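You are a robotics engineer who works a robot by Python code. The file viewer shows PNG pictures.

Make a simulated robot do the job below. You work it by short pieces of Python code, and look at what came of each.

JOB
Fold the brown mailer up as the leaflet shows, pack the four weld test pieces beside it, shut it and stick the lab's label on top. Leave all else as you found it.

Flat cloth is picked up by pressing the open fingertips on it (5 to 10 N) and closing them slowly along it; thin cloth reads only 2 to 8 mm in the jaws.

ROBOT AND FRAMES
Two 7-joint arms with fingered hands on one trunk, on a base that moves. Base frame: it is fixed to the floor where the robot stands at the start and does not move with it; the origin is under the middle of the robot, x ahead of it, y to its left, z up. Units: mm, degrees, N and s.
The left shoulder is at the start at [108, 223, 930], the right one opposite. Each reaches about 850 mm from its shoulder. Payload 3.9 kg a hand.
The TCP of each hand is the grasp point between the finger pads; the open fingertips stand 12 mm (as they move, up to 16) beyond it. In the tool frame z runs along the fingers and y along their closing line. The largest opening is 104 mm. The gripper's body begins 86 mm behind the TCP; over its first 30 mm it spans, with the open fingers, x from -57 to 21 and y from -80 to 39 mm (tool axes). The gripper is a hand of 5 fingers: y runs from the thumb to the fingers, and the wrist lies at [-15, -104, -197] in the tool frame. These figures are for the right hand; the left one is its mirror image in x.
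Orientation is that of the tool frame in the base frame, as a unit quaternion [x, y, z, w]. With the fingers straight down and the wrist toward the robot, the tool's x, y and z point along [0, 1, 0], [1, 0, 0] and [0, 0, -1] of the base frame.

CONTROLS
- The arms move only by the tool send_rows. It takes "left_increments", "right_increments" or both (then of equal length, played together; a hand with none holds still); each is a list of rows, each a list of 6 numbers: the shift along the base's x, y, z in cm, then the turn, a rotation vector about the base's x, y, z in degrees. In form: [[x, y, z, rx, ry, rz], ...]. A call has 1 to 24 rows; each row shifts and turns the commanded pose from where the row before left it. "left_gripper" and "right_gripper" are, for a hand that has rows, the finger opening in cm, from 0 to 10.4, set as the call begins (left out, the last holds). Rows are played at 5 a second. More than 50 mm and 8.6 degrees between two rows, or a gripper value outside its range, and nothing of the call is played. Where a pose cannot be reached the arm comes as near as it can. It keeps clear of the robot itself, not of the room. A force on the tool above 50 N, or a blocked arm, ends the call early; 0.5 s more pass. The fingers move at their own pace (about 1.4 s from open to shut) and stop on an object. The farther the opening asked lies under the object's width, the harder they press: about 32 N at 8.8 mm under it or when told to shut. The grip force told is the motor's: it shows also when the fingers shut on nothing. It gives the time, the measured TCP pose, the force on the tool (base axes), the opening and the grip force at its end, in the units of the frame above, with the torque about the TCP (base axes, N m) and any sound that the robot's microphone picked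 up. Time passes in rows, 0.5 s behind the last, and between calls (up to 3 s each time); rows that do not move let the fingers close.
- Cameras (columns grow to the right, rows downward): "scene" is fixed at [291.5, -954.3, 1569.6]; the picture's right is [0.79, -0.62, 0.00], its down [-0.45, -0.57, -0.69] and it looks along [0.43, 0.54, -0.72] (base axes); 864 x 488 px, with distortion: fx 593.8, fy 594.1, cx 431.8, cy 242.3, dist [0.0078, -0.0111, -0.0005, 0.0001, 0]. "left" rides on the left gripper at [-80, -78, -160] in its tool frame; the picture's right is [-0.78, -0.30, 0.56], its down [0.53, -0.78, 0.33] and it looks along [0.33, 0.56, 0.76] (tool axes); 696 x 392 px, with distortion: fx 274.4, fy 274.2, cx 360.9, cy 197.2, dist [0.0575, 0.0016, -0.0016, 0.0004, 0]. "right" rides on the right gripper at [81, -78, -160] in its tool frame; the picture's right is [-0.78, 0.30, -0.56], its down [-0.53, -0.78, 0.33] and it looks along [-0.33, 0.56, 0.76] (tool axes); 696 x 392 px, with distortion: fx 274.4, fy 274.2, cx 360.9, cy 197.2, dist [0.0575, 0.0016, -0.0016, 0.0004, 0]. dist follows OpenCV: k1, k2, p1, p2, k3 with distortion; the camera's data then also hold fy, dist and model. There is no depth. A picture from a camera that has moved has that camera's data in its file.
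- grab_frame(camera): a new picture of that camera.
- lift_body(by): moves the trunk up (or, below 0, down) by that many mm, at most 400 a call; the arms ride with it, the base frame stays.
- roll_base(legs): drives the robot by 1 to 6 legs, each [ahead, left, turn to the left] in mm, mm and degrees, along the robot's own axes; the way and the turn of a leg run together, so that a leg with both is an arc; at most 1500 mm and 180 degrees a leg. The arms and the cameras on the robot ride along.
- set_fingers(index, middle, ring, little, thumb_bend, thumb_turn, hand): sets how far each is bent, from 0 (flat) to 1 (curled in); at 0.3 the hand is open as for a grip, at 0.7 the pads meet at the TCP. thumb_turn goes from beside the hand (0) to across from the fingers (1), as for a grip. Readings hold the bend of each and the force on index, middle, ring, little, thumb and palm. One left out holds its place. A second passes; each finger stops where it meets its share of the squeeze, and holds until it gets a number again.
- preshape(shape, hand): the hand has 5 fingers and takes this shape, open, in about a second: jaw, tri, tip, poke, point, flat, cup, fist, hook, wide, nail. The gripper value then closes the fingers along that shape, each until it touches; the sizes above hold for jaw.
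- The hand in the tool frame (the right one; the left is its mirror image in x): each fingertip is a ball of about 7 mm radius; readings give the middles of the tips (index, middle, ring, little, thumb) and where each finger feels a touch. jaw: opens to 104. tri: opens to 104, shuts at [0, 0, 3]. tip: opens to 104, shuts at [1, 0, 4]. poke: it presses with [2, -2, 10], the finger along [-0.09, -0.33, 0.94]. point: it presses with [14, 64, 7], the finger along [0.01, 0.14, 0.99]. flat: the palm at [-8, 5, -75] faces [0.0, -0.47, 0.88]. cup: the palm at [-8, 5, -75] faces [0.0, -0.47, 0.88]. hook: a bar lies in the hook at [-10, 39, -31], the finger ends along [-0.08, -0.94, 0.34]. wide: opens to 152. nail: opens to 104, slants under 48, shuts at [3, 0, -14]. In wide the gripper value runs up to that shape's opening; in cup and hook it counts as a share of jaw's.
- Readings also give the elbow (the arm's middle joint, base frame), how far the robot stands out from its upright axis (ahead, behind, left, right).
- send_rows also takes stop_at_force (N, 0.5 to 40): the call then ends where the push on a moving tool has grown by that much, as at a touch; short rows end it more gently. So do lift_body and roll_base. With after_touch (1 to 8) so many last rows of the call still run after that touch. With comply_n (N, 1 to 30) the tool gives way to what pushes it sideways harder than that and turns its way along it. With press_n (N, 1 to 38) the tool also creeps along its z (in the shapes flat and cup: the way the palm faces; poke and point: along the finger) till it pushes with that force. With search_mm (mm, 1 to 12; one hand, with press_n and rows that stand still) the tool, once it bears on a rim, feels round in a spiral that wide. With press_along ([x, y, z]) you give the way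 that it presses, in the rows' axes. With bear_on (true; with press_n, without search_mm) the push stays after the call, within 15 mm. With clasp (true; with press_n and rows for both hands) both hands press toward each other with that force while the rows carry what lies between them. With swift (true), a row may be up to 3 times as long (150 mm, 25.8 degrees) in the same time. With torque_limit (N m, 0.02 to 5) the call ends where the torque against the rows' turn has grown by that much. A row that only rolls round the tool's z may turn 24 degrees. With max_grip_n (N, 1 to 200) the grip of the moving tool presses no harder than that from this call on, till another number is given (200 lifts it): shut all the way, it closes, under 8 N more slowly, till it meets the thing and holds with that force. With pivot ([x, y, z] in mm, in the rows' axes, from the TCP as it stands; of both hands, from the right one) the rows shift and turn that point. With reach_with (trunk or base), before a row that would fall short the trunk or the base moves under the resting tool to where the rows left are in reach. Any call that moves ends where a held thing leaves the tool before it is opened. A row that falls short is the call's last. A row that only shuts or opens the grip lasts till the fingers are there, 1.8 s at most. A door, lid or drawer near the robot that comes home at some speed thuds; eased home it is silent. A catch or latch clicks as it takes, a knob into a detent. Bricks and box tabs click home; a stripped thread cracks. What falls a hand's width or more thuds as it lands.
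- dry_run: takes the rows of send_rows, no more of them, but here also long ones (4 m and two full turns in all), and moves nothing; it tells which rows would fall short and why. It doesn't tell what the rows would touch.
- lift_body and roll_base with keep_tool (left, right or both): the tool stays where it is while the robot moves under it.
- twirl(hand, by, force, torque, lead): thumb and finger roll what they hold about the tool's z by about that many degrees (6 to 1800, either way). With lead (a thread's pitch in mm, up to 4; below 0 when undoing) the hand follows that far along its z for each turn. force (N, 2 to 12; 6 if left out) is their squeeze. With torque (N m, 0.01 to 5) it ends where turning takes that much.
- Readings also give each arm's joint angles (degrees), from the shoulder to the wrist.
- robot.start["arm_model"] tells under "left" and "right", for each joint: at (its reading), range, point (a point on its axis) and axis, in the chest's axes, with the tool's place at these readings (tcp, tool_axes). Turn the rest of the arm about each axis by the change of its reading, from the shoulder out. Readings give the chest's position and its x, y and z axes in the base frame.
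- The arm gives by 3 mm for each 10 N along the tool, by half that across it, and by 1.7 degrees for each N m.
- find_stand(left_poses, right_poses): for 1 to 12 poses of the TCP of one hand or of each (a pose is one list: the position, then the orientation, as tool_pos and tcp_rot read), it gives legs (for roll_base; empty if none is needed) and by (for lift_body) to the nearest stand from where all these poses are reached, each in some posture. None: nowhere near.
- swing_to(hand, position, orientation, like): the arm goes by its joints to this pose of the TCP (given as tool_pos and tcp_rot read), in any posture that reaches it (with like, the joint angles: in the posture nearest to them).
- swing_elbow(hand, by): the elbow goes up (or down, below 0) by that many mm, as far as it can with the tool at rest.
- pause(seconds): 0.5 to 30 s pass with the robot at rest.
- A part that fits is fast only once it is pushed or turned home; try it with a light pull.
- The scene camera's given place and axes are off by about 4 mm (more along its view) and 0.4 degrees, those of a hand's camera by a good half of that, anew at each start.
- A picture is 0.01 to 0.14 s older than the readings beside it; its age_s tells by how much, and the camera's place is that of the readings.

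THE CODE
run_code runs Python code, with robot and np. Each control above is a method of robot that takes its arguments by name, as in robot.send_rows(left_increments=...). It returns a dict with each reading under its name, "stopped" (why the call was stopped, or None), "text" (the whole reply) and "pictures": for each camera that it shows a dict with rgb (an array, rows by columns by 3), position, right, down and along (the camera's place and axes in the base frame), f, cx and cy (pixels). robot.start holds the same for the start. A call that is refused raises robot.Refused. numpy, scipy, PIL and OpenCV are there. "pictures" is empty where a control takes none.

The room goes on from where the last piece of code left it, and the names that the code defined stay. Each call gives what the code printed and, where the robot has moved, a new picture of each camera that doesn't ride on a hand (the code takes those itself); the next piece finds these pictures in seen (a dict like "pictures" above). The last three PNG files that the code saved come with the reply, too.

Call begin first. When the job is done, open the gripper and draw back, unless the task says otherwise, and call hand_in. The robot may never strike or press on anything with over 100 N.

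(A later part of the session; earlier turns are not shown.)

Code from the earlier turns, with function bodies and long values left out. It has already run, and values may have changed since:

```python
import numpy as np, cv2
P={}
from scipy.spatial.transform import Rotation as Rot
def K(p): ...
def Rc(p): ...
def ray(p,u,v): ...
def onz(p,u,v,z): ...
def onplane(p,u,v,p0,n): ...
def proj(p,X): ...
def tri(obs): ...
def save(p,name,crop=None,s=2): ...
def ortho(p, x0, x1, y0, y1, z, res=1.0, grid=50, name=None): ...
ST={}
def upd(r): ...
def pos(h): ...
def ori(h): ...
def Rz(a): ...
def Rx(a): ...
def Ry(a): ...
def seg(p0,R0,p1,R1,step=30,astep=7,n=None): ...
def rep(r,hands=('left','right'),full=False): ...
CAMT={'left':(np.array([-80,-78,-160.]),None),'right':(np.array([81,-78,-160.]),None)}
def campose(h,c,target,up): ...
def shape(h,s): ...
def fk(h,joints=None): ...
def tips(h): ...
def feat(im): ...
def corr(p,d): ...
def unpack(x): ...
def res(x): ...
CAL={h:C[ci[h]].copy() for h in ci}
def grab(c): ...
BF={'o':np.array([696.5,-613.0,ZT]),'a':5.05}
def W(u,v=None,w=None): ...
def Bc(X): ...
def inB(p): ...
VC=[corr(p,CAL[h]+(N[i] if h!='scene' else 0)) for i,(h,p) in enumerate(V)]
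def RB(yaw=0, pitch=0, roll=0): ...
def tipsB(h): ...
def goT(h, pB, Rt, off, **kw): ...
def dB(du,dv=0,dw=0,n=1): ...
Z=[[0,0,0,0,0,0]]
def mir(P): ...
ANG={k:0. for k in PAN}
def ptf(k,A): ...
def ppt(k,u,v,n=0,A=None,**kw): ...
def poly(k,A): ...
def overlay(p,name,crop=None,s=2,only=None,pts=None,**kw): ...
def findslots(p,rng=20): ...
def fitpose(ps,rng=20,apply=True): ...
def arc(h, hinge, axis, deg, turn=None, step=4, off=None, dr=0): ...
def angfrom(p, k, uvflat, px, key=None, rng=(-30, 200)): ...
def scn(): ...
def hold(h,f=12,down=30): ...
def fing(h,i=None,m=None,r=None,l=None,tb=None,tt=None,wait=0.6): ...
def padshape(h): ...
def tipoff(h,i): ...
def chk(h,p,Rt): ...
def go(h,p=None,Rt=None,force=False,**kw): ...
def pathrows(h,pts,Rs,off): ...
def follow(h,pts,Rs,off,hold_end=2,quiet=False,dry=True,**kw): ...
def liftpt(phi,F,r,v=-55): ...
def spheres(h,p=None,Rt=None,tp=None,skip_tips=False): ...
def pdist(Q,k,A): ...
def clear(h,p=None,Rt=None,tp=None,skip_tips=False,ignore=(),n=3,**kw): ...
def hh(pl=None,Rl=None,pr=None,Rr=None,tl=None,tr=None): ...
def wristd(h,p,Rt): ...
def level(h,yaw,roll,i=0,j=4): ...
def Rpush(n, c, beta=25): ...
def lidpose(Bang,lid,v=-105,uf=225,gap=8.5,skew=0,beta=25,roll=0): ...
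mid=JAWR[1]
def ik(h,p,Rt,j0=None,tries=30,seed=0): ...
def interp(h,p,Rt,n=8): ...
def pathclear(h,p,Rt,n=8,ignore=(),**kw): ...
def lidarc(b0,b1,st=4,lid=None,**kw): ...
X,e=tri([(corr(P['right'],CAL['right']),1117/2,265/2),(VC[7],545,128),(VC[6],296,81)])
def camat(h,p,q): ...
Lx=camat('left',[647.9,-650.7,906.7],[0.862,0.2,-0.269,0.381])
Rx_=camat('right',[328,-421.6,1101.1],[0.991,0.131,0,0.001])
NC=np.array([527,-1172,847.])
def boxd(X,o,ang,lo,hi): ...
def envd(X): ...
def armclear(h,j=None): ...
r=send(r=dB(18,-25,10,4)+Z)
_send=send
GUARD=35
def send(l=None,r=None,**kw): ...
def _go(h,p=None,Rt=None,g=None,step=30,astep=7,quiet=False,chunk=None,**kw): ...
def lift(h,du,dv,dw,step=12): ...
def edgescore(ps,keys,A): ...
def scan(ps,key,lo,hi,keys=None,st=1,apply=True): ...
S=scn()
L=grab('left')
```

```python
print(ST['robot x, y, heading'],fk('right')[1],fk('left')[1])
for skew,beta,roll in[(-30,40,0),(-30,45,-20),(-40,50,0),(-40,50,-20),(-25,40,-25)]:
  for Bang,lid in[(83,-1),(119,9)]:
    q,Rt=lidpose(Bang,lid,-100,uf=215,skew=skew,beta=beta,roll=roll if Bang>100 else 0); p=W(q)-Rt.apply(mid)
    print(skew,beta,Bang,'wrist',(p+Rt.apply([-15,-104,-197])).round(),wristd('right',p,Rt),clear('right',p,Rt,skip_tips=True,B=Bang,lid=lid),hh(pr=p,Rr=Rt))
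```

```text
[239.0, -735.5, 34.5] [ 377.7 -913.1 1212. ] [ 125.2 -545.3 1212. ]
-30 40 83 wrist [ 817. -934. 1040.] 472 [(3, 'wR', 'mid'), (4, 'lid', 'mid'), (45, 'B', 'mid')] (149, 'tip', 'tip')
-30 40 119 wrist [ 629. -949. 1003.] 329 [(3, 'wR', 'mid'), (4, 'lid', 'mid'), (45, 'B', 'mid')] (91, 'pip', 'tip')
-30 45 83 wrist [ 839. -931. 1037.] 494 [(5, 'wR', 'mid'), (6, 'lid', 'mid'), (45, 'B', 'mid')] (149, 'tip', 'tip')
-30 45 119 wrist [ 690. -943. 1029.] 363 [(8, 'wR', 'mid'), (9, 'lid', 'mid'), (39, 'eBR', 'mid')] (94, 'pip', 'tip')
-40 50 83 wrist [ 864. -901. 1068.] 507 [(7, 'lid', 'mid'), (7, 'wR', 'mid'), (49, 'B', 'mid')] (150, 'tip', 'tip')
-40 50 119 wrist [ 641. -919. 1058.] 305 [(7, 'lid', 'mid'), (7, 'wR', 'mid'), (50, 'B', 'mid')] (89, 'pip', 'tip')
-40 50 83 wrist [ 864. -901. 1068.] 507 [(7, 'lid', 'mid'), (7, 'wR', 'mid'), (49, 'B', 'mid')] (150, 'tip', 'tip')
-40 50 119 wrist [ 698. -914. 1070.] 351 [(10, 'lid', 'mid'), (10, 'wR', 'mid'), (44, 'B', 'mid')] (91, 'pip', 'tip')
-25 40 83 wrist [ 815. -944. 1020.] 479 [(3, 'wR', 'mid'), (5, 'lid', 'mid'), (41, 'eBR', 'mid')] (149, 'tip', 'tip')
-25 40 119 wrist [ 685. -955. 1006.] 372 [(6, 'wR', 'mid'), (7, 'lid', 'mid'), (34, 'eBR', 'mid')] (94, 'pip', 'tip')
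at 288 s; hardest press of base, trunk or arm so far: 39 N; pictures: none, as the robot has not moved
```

```python
def follow(h,pts,Rs,off,hold_end=2,quiet=False,dry=True,chunk=None,**kw):
    if isinstance(Rs,Rot) and Rs.single: Rs=[Rs]*len(pts)
    rows=pathrows(h,pts,Rs,off)+Z*hold_end
    if dry:
        t=robot.dry_run(**{h+'_increments':[[float(x) for x in r] for r in rows[:24]]})['text']
        if not t.startswith('every row is in reach'): raise RuntimeError(t)
    i=0
    while i<len(rows):
        n=chunk or int(np.clip((armclear(h)[0][0]-GUARD)/12,2,24))
        r=send(**{h[0]:rows[i:i+n]},quiet=True,**kw); i+=n
        if r['stopped'] or 'out of reach' in r['text']: rep(r); return r
    if not quiet: rep(r); print('  point at',Bc(pos(h)+ori(h).apply(off)),armclear(h))
    return r
Rl=level('left',-87,28); go('left',W(-42,50,24),Rl,quiet=True); hold('left',22,18)
print(clear('left',ignore=('floor','table'),B=119,lid=10))
q,Rt=lidpose(83,-1,-100,uf=215,skew=-30,beta=45,gap=16); p=W(q)-Rt.apply(mid)
print(pathclear('right',p,Rt,12))
```

```text
t=292 stopped=None
  left pos [ 620.2 -573.4  794.9] F [-3.   0.4 21.4] gap 79.4 gf 0.1 ff [7.5, 0.0, 0.0, 0.1, 13.6, 0.0]
  TEXT: left joints allow a turn about the tool's z of: [200.0, -90.0] | hardest press of base, trunk or arm so far: 39 N | stops so far: 3
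[[-41.2   0.3   9.3]
 [-26.5   1.9  17.5]
 [-15.1   2.9  29.2]
 [ -8.6   1.9  48.2]
 [-42.1  97.1  10.2]]
[(21, 'flap', 'wrist'), (21, 'oL', 'ttip'), (25, 'lid', 'flange')]
((1, 'flap', 'tip'), (166, 'tip', 'tip'))
at 292 s; hardest press of base, trunk or arm so far: 39 N; pictures: scene
```

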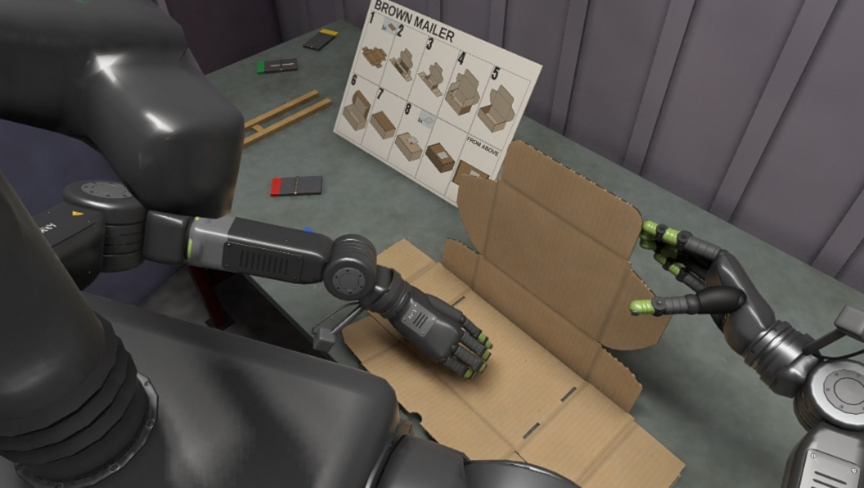

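```python
lift('right',12,0,0)
go('right',p+Rz(BF['a']).apply([6,0,0]),Rt,step=15); print(ST['right_elbow'],armclear('right'))
def lidarc(b0,b1,st=4,l0=0,l1=9):
    bs=np.linspace(b0,b1,max(2,int(abs(b1-b0)/st)+1))[1:]
    PR=[lidpose(b,np.interp(b,[83,110],[l0,l1]),-100,uf=215,skew=-30,beta=45,roll=np.interp(b,[83,119],[0,-22])) for b in bs]
    r=follow('right',[x[0] for x in PR],[x[1] for x in PR],mid); print(ST['right_elbow']); return r
lidarc(80,118); S=scn(); L=grab('left'); A0=dict(ANG); ANG['lid']=8
scan([S,L],'B',105,130,['B','eBL','eBR']); scan([S,L],'lid',-5,25,['lid','wL','wR','flap']); overlay(S,'a.png',(300,60,780,488),2.5)
lidarc(118,76); S=scn(); L=grab('left'); ANG['lid']=0; fitpose([S,L],8)
scan([S,L],'B',70,105,['B','eBL','eBR']); scan([S,L],'lid',-20,20,['lid','wL','wR','flap']); overlay(S,'b.png',(300,60,780,488),2.5)
```

```text
t=297 stopped=None
  right pos [ 758.6 -745.8  951.3] F [ 0.5  0.3 -0.5] gap 103.4 gf 0.1 ff [0.3, 0.0, 0.0, 0.0, 0.0, 0.0]
  TEXT: right joints allow a turn about the tool's z of: [110.0, -80.0] | hardest press of base, trunk or arm so far: 39 N | stops so far: 3
[586.8, -1072.8, 1014.5] [(118, 'neigh'), (146, 'machines')]
t=300 stopped=None
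  left pos [ 620.2 -572.6  794.5] F [-2.2  1.6 21.2] gap 78.6 gf 0.1 ff [8.1, 0.0, 0.0, 0.0, 12.9, 0.0]
  right pos [ 645.1 -755.2  923.8] F [ 1.9  0.6 -0.1] gap 100.7 gf 0.2 ff [0.1, 0.7, 0.7, 0.1, 0.3, 0.0]
  TEXT: right joints allow a turn about the tool's z of: [160.0, -170.0] | hardest press of base, trunk or arm so far: 39 N | stops so far: 3
  point at [  16.1 -101.4  123.1] [(97, 'neigh'), (164, 'table')]
[479.3, -1152.1, 1012.8]
B 120.0 score 0.43 next 0.39
lid 3.0 score 0.38 next 0.21
t=303 stopped=None
  left pos [ 620.2 -572.5  794.6] F [-3.1  3.2 21.5] gap 78.8 gf 0.0 ff [8.5, 0.0, 0.0, 0.0, 12.8, 0.1]
  right pos [ 766.  -743.7  955.6] F [ 1.6 -2.6  4.9] gap 101.1 gf 0.2 ff [0.0, 0.0, 0.0, 0.0, 5.0, 0.0]
  TEXT: right joints allow a turn about the tool's z of: [90.0, -80.0] | hardest press of base, trunk or arm so far: 39 N | stops so far: 3
  point at [121.  -99.5 134. ] [(125, 'neigh'), (145, 'machines')]
[599.8, -1065.5, 1019.3]
fit n=4 shift [ 0.3 -0.7 -0. ] res 0.8
{'o': array([ 665.2, -618.5,  781. ]), 'a': np.float64(4.615260996015159)}
B 81.0 score 0.39 next 0.32
lid -1.0 score 0.28 next 0.13
at 303 s; hardest press of base, trunk or arm so far: 39 N; pictures: scene, a.png, b.png
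```

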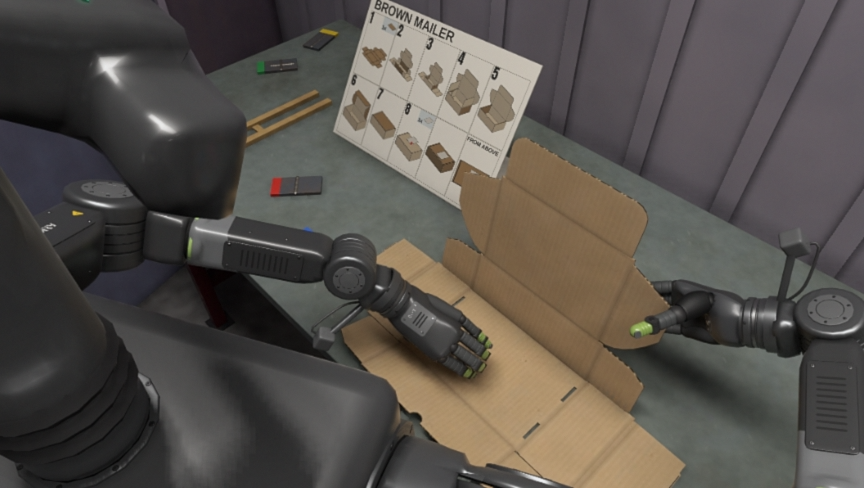

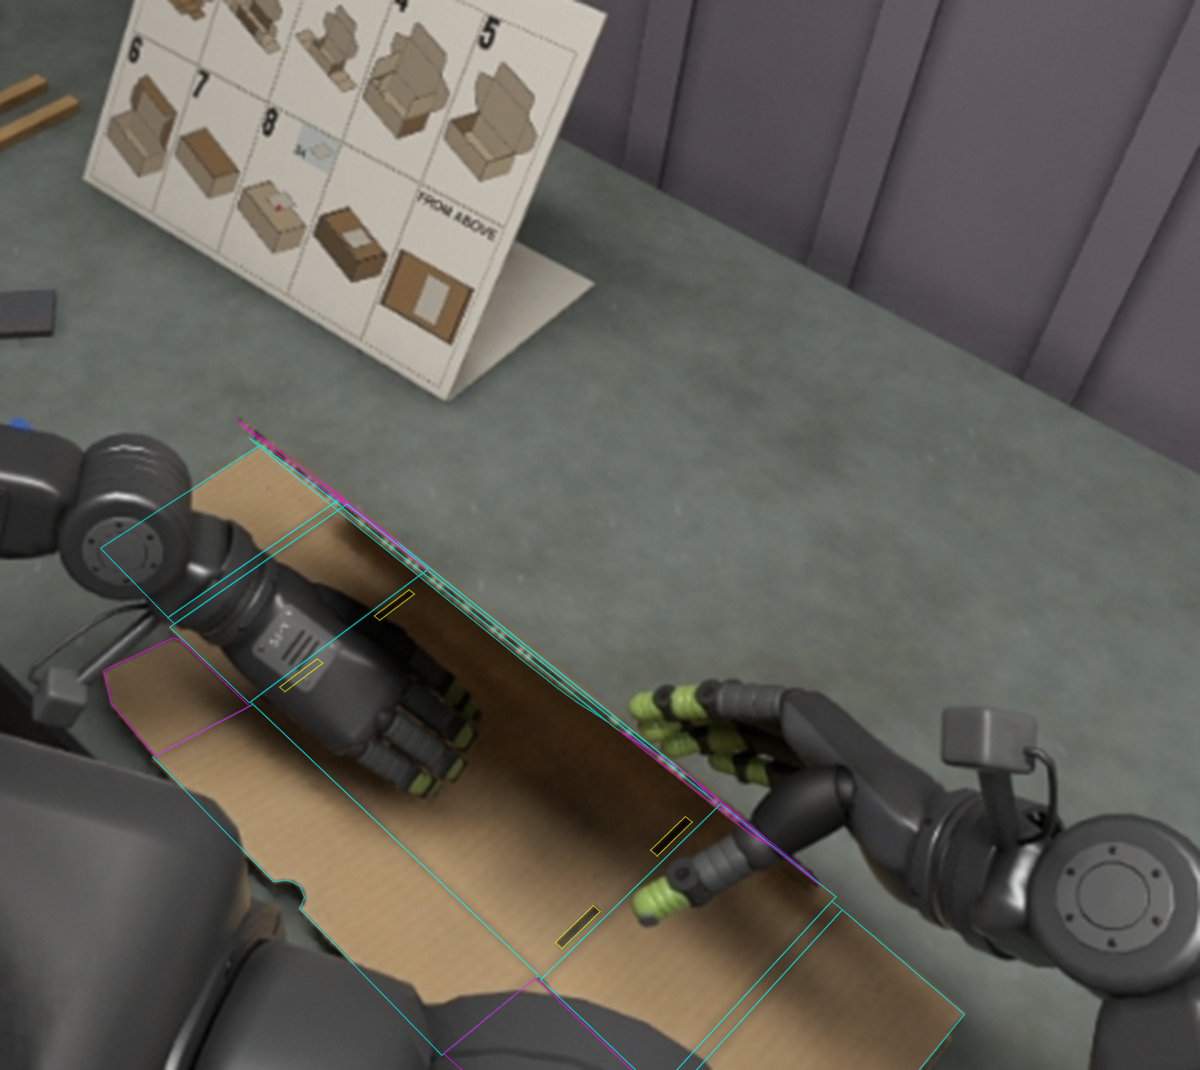

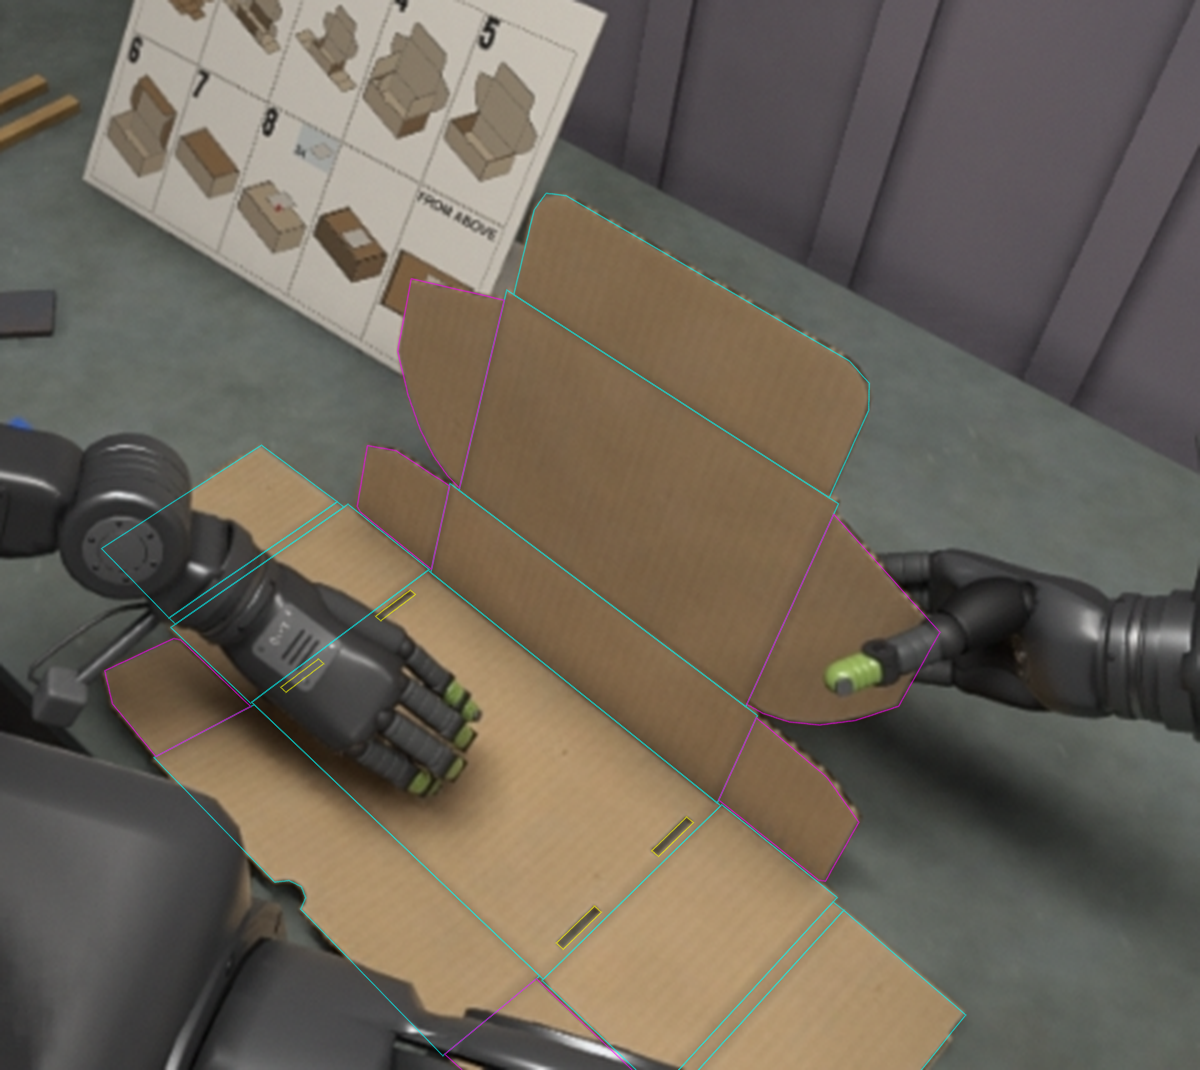

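```python
lift('right',-12,-25,25); lift('right',0,-75,50)
S=scn(); L=grab('left'); ANG['lid']=0; fitpose([S,L],8)
scan([S,L],'B',70,105,['B','eBL','eBR'],.5); scan([S,L],'lid',-20,20,['lid','wL','wR','flap'],.5); overlay(S,'b.png',(300,60,780,488),2.5); print(ST['right_elbow'])
```

```text
fit n=4 shift [-0.6  0.9  0.2] res 1.3
{'o': array([ 664.6, -617.7,  781. ]), 'a': np.float64(4.805564120198028)}
B 85.5 score 0.41 next 0.34
lid -1.0 score 0.30 next 0.13
[582.1, -1129.7, 1066.9]
at 308 s; hardest press of base, trunk or arm so far: 39 N; pictures: scene, b.png
```

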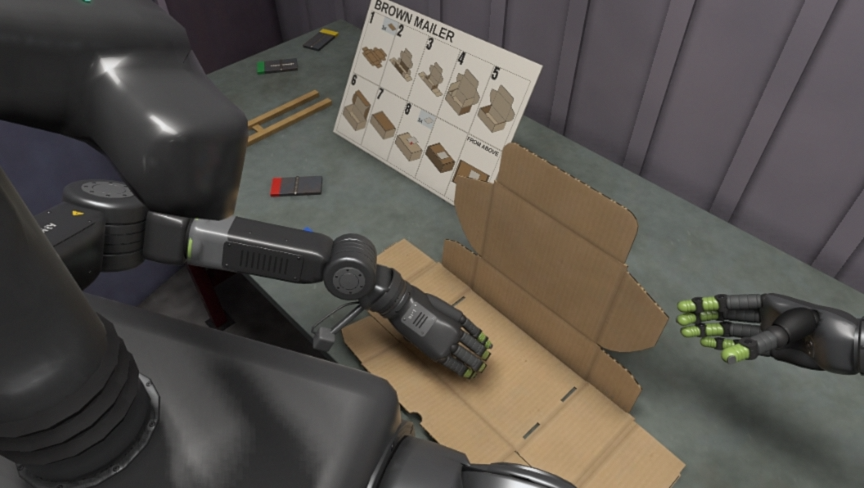

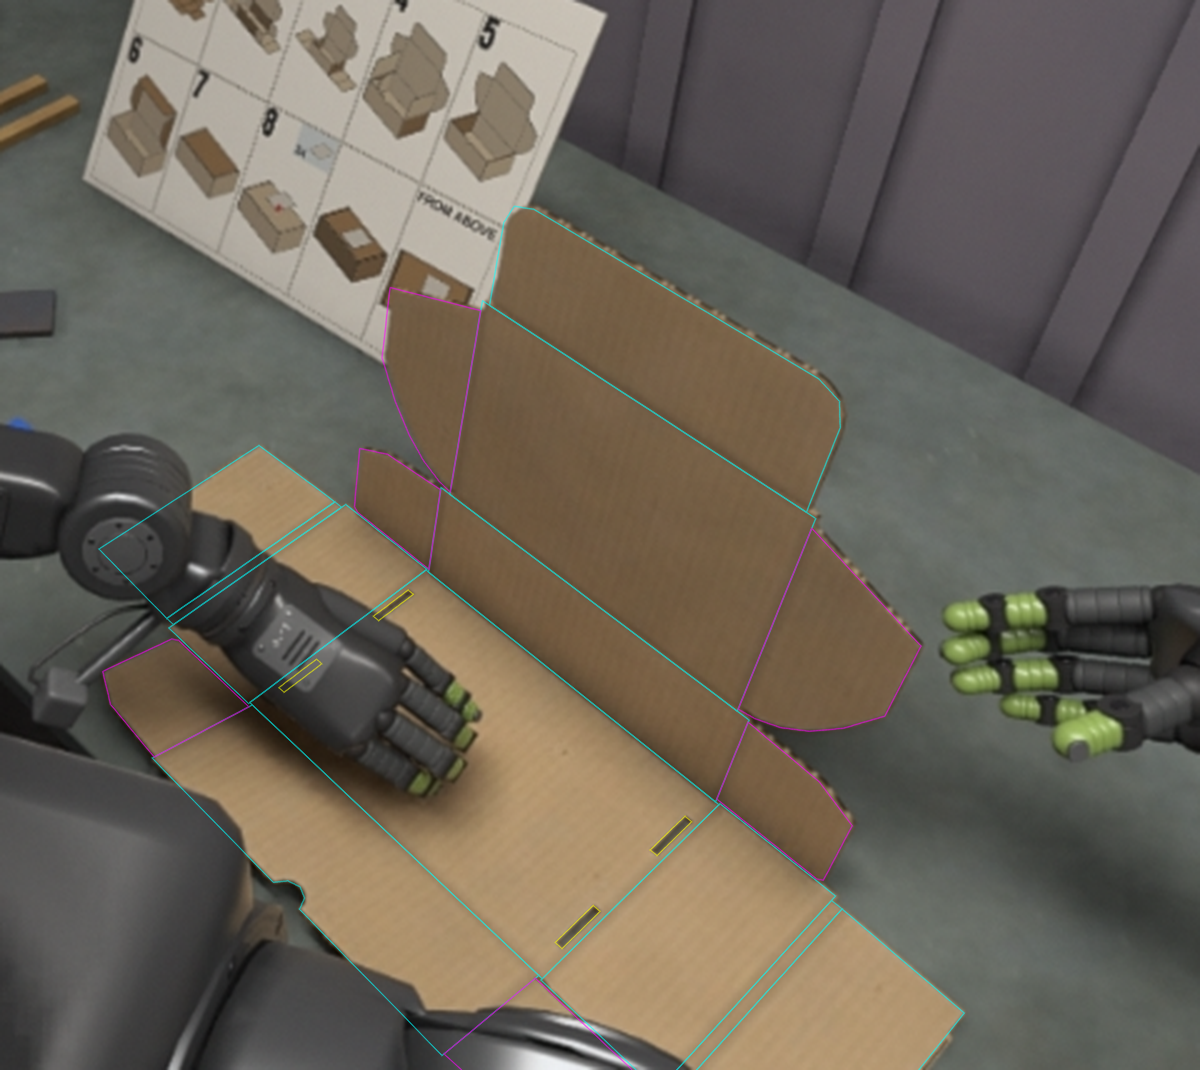

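```python
lift('left',0,10,60)
Rt=RB(55,0); p=W(0,-290,190); print(pathclear('right',p,Rt),wristd('right',p,Rt))
go('right',p,Rt); 
p=W(-20,150,150); Rt=RB(-75); print(pathclear('left',p,Rt)); go('left',p,Rt)
def drive(x,y,hd,keep=None):
    x0,y0,h0=ST['robot x, y, heading']; d=Rz(-hd).apply([x-x0,y-y0,0]); legs=[]
    if abs(hd-h0)>0.7: legs.append([0,0,float(hd-h0)])
    if np.hypot(*d[:2])>4: legs.append([float(d[0]),float(d[1]),0])
    r=upd(robot.roll_base(legs=legs,**({'keep_tool':keep} if keep else {}))); rep(r); print(ST['robot x, y, heading'],armclear('left'),armclear('right')); return r
drive(205,-630,5,'both')
```

```text
((13, 'wR', 'tip'), (243, 'pip', 'tip')) 290
t=318 stopped=None
  right pos [ 685.7 -909.1  971.3] F [-0.1 -0.1  1.1] gap 96.4 gf 0.0 ff [0.1, 0.0, 0.0, 0.0, 0.0, 0.0]
  TEXT: right joints allow a turn about the tool's z of: [30.0, -190.0] | hardest press of base, trunk or arm so far: 39 N | stops so far: 3
((54, 'lid', 'tip'), (252, 'pip', 'tip'))
t=320 stopped=None
  left pos [ 632.8 -468.7  932.3] F [-0.7  0.3 -0.9] gap 81.5 gf 0.0 ff [0.0, 0.0, 0.1, 0.0, 0.0, 0.1]
  TEXT: left joints allow a turn about the tool's z of: [110.0, -220.0] | hardest press of base, trunk or arm so far: 39 N | stops so far: 3
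t=327 stopped=None
  left pos [ 633.5 -467.9  931.2] F [0.3 0.7 0.4] gap 81.5 gf 0.0 ff [0.1, 0.0, 0.0, 0.0, 0.0, 0.0]
  right pos [ 686.2 -907.   971.8] F [-0.5 -0.4 -0.4] gap 96.4 gf 0.0 ff [0.0, 0.0, 0.0, 0.1, 0.0, 0.0]
  TEXT: hardest press of base, trunk or arm so far: 39 N | stops so far: 3
[209.7, -632.3, 4.5] [(292, 'table'), (323, 'leaflet')] [(192, 'neigh'), (193, 'machines')]
at 327 s; hardest press of base, trunk or arm so far: 39 N; pictures: scene
```

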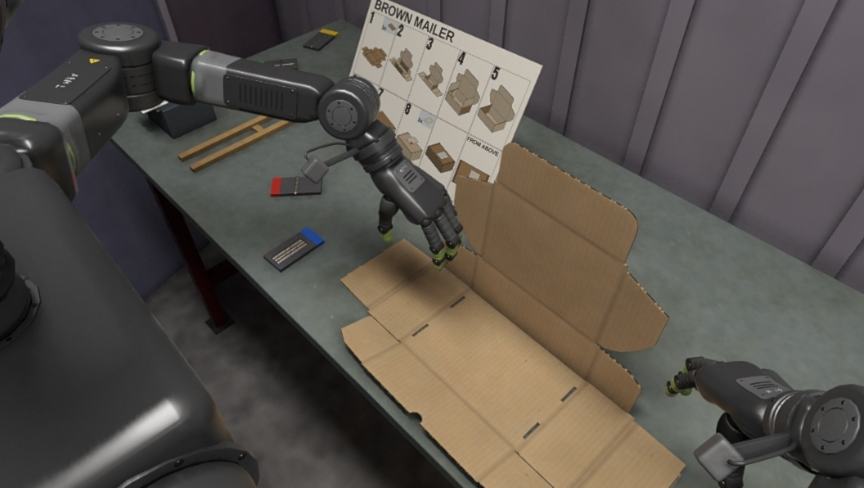

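```python
S=scn(); L=grab('left'); fitpose([S,L],8); scan([S,L],'F',5,30,['F','eFL','eFR'])
Rl=level('left',-90,0); print(clear('left',W(5,55,13),Rl,ignore=('floor','table'),F=122))
go('left',W(5,55,40),Rl,quiet=True); hold('left',24,36)
shape('right','nail'); send(r=Z*5,rg=4.0,quiet=True)
fing('right',0.15,0.15,0.15,0.15,wait=1.5); th=tipoff('right',4)
Rt=RB(0,8); p=W(-178,-50,70)-Rt.apply(th); print(pathclear('right',p,Rt),wristd('right',p,Rt))
for F,r_ in[(17,68),(50,64),(90,60),(122,60)]:
    q=ppt('F',-79-r_,-50,-8.5,F=F); p=W(q)-Rt.apply(th); print(F,q,clear('right',p,Rt,skip_tips=False,F=F,n=4),hh(pr=p,Rr=Rt))
```

```text
fit n=8 shift [ 0.2 -0.4 -0. ] res 0.6
{'o': array([ 664.8, -618.1,  781. ]), 'a': np.float64(4.786713369481888)}
F 14.0 score 0.47 next 0.44
[(15, 'oL', 'ttip'), (21, 'F', 'mcp'), (24, 'lid', 'mcp')]
t=337 stopped=None
  left pos [ 665.4 -565.4  795.4] F [-2.6  2.5 25.8] gap 78.5 gf 0.1 ff [0.0, 12.6, 0.1, 0.0, 12.5, 0.1]
  TEXT: left joints allow a turn about the tool's z of: [90.0, -20.0] | hardest press of base, trunk or arm so far: 39 N | stops so far: 3
[[ -0.3   5.2  12.1]
 [ 15.8   6.3  11.8]
 [ 32.1   5.6  16.3]
 [ 46.7   3.9  30. ]
 [  4.5 101.6  10.6]]
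right bend [0.2, 0.26, 0.35, 0.47, 0.43, 1.0] tips [[8.4, 73.9, -5.6], [-11.1, 67.0, -1.4], [-27.8, 55.4, -6.3], [-41.7, 42.8, -19.8], [0.8, -27.6, -15.5]]
((47, 'F', 'ttip'), (72, 'pip', 'tip')) 288
17 [-146.5  -50.    13.3] [(1, 'F', 'ttip'), (5, 'floor', 'tip'), (5, 'table', 'tip'), (31, 'eFR', 'tip')] (49, 'mid', 'tip')
50 [-126.6  -50.    45.1] [(1, 'F', 'ttip'), (37, 'floor', 'tip'), (37, 'table', 'tip'), (54, 'eFR', 'tip')] (34, 'pip', 'tip')
90 [-87.5 -50.   61.5] [(1, 'F', 'ttip'), (51, 'eFR', 'mcp'), (53, 'floor', 'tip'), (54, 'table', 'tip')] (30, 'pip', 'tip')
122 [-54.4 -50.   56.9] [(1, 'F', 'ttip'), (30, 'B', 'tip'), (37, 'lid', 'tip'), (48, 'floor', 'tip')] (28, 'pip', 'mid')
at 343 s; hardest press of base, trunk or arm so far: 39 N; pictures: scene
```

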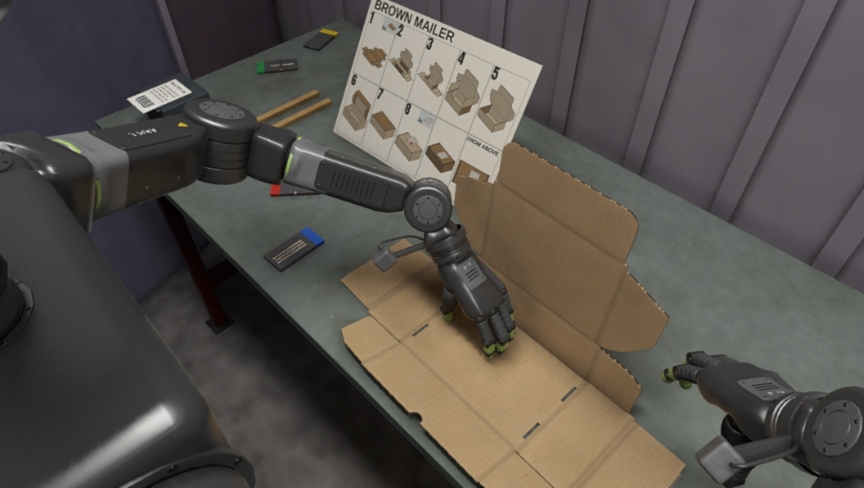

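```python
def settle(h,mx=6):
    last=None
    for i in range(mx):
        upd(robot.pause(seconds=0.6)); b=np.array(ST[h+'_bend'])
        if last is not None and abs(b-last).max()<0.025: break
        last=b
def fing(h,i=None,m=None,r=None,l=None,tb=None,tt=None,wait=None):
    a={k:v for k,v in dict(index=i,middle=m,ring=r,little=l,thumb_bend=tb,thumb_turn=tt).items() if v is not None}
    upd(robot.set_fingers(hand=h,**a)); settle(h); print(h,'bend',ST[h+'_bend'],'tips',ST[h+'_fingertips'])
def shape(h,s,g=None):
    upd(robot.preshape(shape=s,hand=h)); settle(h)
    if g is not None: send(**{h[0]:Z*2,h[0]+'g':g},quiet=True); settle(h)
    return ST
fing('right',0.1,0.08,0.1,0.1); th=tipoff('right',4); Rt=RB(0,6)
goT('right',[-170,-130,120],RB(15,0),th,quiet=True)
goT('right',[-182,-50,60],Rt,th,quiet=True)
goT('right',[-177,-50,10.5],Rt,th,quiet=True,step=10,stop_at_force=3); print(tipsB('right'))
r=send(r=dB(28,0,0,8)+Z,stop_at_force=3); print(tipsB('right')[4])
def Farc(a0,a1,st=6):
    aa=np.linspace(a0,a1,max(2,int(abs(a1-a0)/st)+1))[1:]
    return follow('right',[ppt('F',-79-np.interp(a,[17,50,90],[68,64,60]),-50,-8.5,F=a) for a in aa],Rt,th)
if not r['stopped']:
    Farc(14,80); S=scn(); L=grab('left'); R=grab('right'); fitpose([S,L],8); scan([S,L,R],'F',60,100,['F','eFL','eFR']); overlay(R,'a.png'); overlay(L,'b.png')
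```

```text
right bend [0.09, 0.08, 0.1, 0.1, 0.41, 1.0] tips [[10.1, 86.7, -13.2], [-12.2, 95.5, -8.8], [-31.0, 87.4, -13.8], [-50.5, 71.3, -29.3], [0.8, -27.6, -15.5]]
[[ -62.5  -40.5   19.3]
 [ -53.3  -62.8   15.8]
 [ -61.8  -81.6   19.9]
 [ -79.3 -101.2   33.7]
 [-176.4  -50.1   10.3]]
t=355 stopped=None
  right pos [ 549.3 -681.   778.9] F [ 0.5  0.  -0.5] gap 99.6 gf 0.0 ff [0.0, 0.0, 0.0, 0.0, 0.1, 0.0]
  TEXT: right joints allow a turn about the tool's z of: [50.0, -290.0] | hardest press of base, trunk or arm so far: 39 N | stops so far: 3
[-149.3  -52.3   10.6]
t=358 stopped=None
  left pos [ 665.6 -565.   793.6] F [-0.7  2.2 23.1] gap 79.0 gf 0.0 ff [0.1, 10.0, 0.0, 0.0, 13.0, 0.0]
  right pos [ 599.5 -673.8  829.1] F [-4.7 -2.5  2. ] gap 101.5 gf 1.4 ff [0.0, 0.0, 0.1, 0.0, 4.2, 0.0]
  TEXT: right joints allow a turn about the tool's z of: [60.0, -260.0] | hardest press of base, trunk or arm so far: 39 N | stops so far: 3
  point at [-98.9 -49.1  60.4] [(147, 'table'), (247, 'neigh')]
fit n=7 shift [ 1.2 -0.3  0.1] res 0.9
{'o': array([ 666.1, -618.3,  781. ]), 'a': np.float64(4.912523507814861)}
F 75.0 score 0.41 next 0.38
at 358 s; hardest press of base, trunk or arm so far: 39 N; pictures: scene, a.png, b.png
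```

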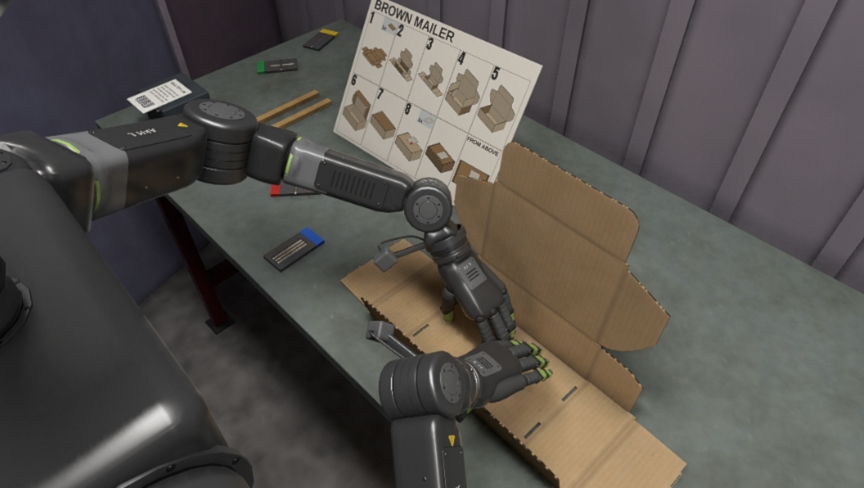

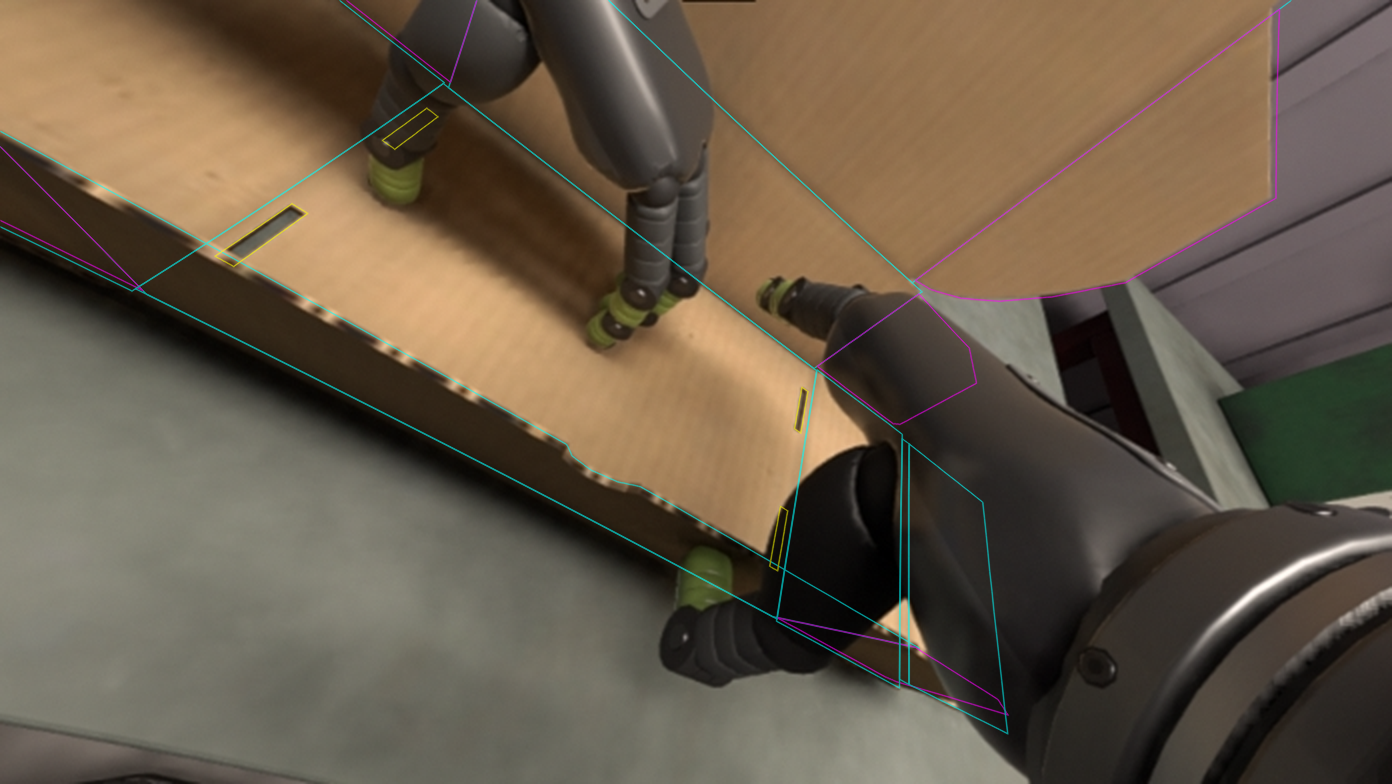

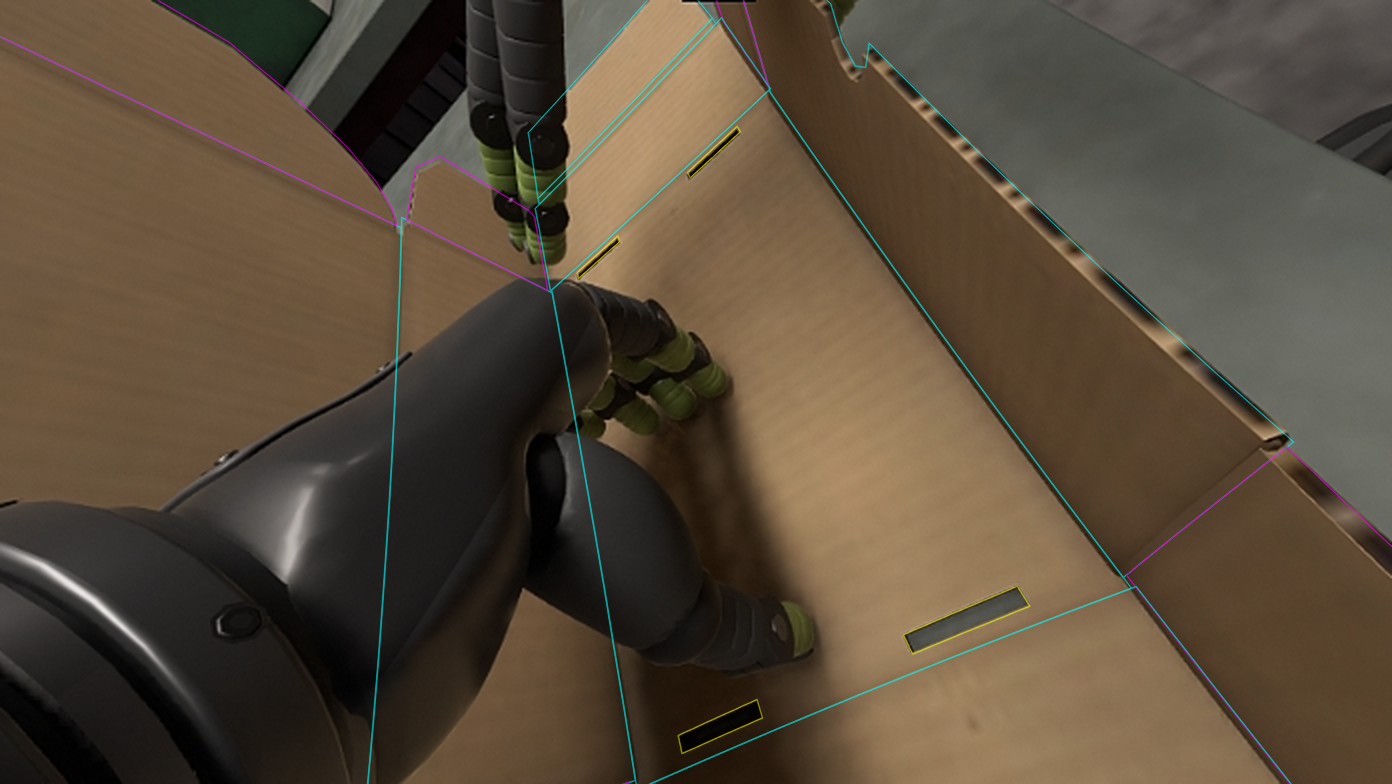

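```python
def look(keys,cams=('scene','left','right'),rng=8,span=15,fit=True):
    ps=[grab(c) for c in cams]
    if fit: fitpose(ps,rng)
    kids={'F':['F','eFL','eFR'],'B':['B','eBL','eBR'],'lid':['lid','wL','wR','flap']}
    for k,a in keys.items(): scan(ps,k,a-span,a+span,kids.get(k),.5)
    return ps
Farc(80,119); S,L,R=look({'F':115}); overlay(L,'a.png')
Farc(119,72); S,L,R=look({'F':87}); overlay(L,'b.png'); overlay(R,'c.png')
```

```text
t=359 stopped=None
  left pos [ 665.5 -565.1  793.6] F [-1.7  1.9 22.1] gap 79.1 gf 0.2 ff [0.0, 10.0, 0.0, 0.0, 13.0, 0.1]
  right pos [ 642.4 -669.9  826.4] F [-4.7 -1.5 -0.2] gap 102.0 gf 2.0 ff [0.0, 0.0, 0.1, 0.0, 4.5, 0.0]
  TEXT: right joints allow a turn about the tool's z of: [60.0, -240.0] | hardest press of base, trunk or arm so far: 39 N | stops so far: 3
  point at [-57.  -48.6  58.1] [(128, 'table'), (238, 'neigh')]
fit n=3 shift [ 0.3  0.4 -0.1] res 0.7
{'o': array([ 666.3, -617.9,  781. ]), 'a': np.float64(4.78931373108229)}
F 118.5 score 0.31 next 0.19
t=362 stopped=None
  left pos [ 665.5 -564.9  794.8] F [-1.8  2.  24.4] gap 79.1 gf 0.1 ff [0.1, 10.2, 0.1, 0.0, 13.3, 0.0]
  right pos [ 594.2 -674.4  826.7] F [-0.1  0.1 -0.7] gap 99.5 gf 0.0 ff [0.0, 0.0, 0.0, 0.0, 0.0, 0.1]
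  TEXT: right joints allow a turn about the tool's z of: [60.0, -260.0] | hardest press of base, trunk or arm so far: 39 N | stops so far: 3
  point at [-105.6  -49.4   58.1] [(148, 'table'), (247, 'neigh')]
fit n=7 shift [ 0.3 -0.6  0.1] res 1.2
{'o': array([ 666.6, -618.5,  781. ]), 'a': np.float64(4.908428998731831)}
F 75.5 score 0.38 next 0.31
at 362 s; hardest press of base, trunk or arm so far: 39 N; pictures: scene, a.png, b.png, c.png
```

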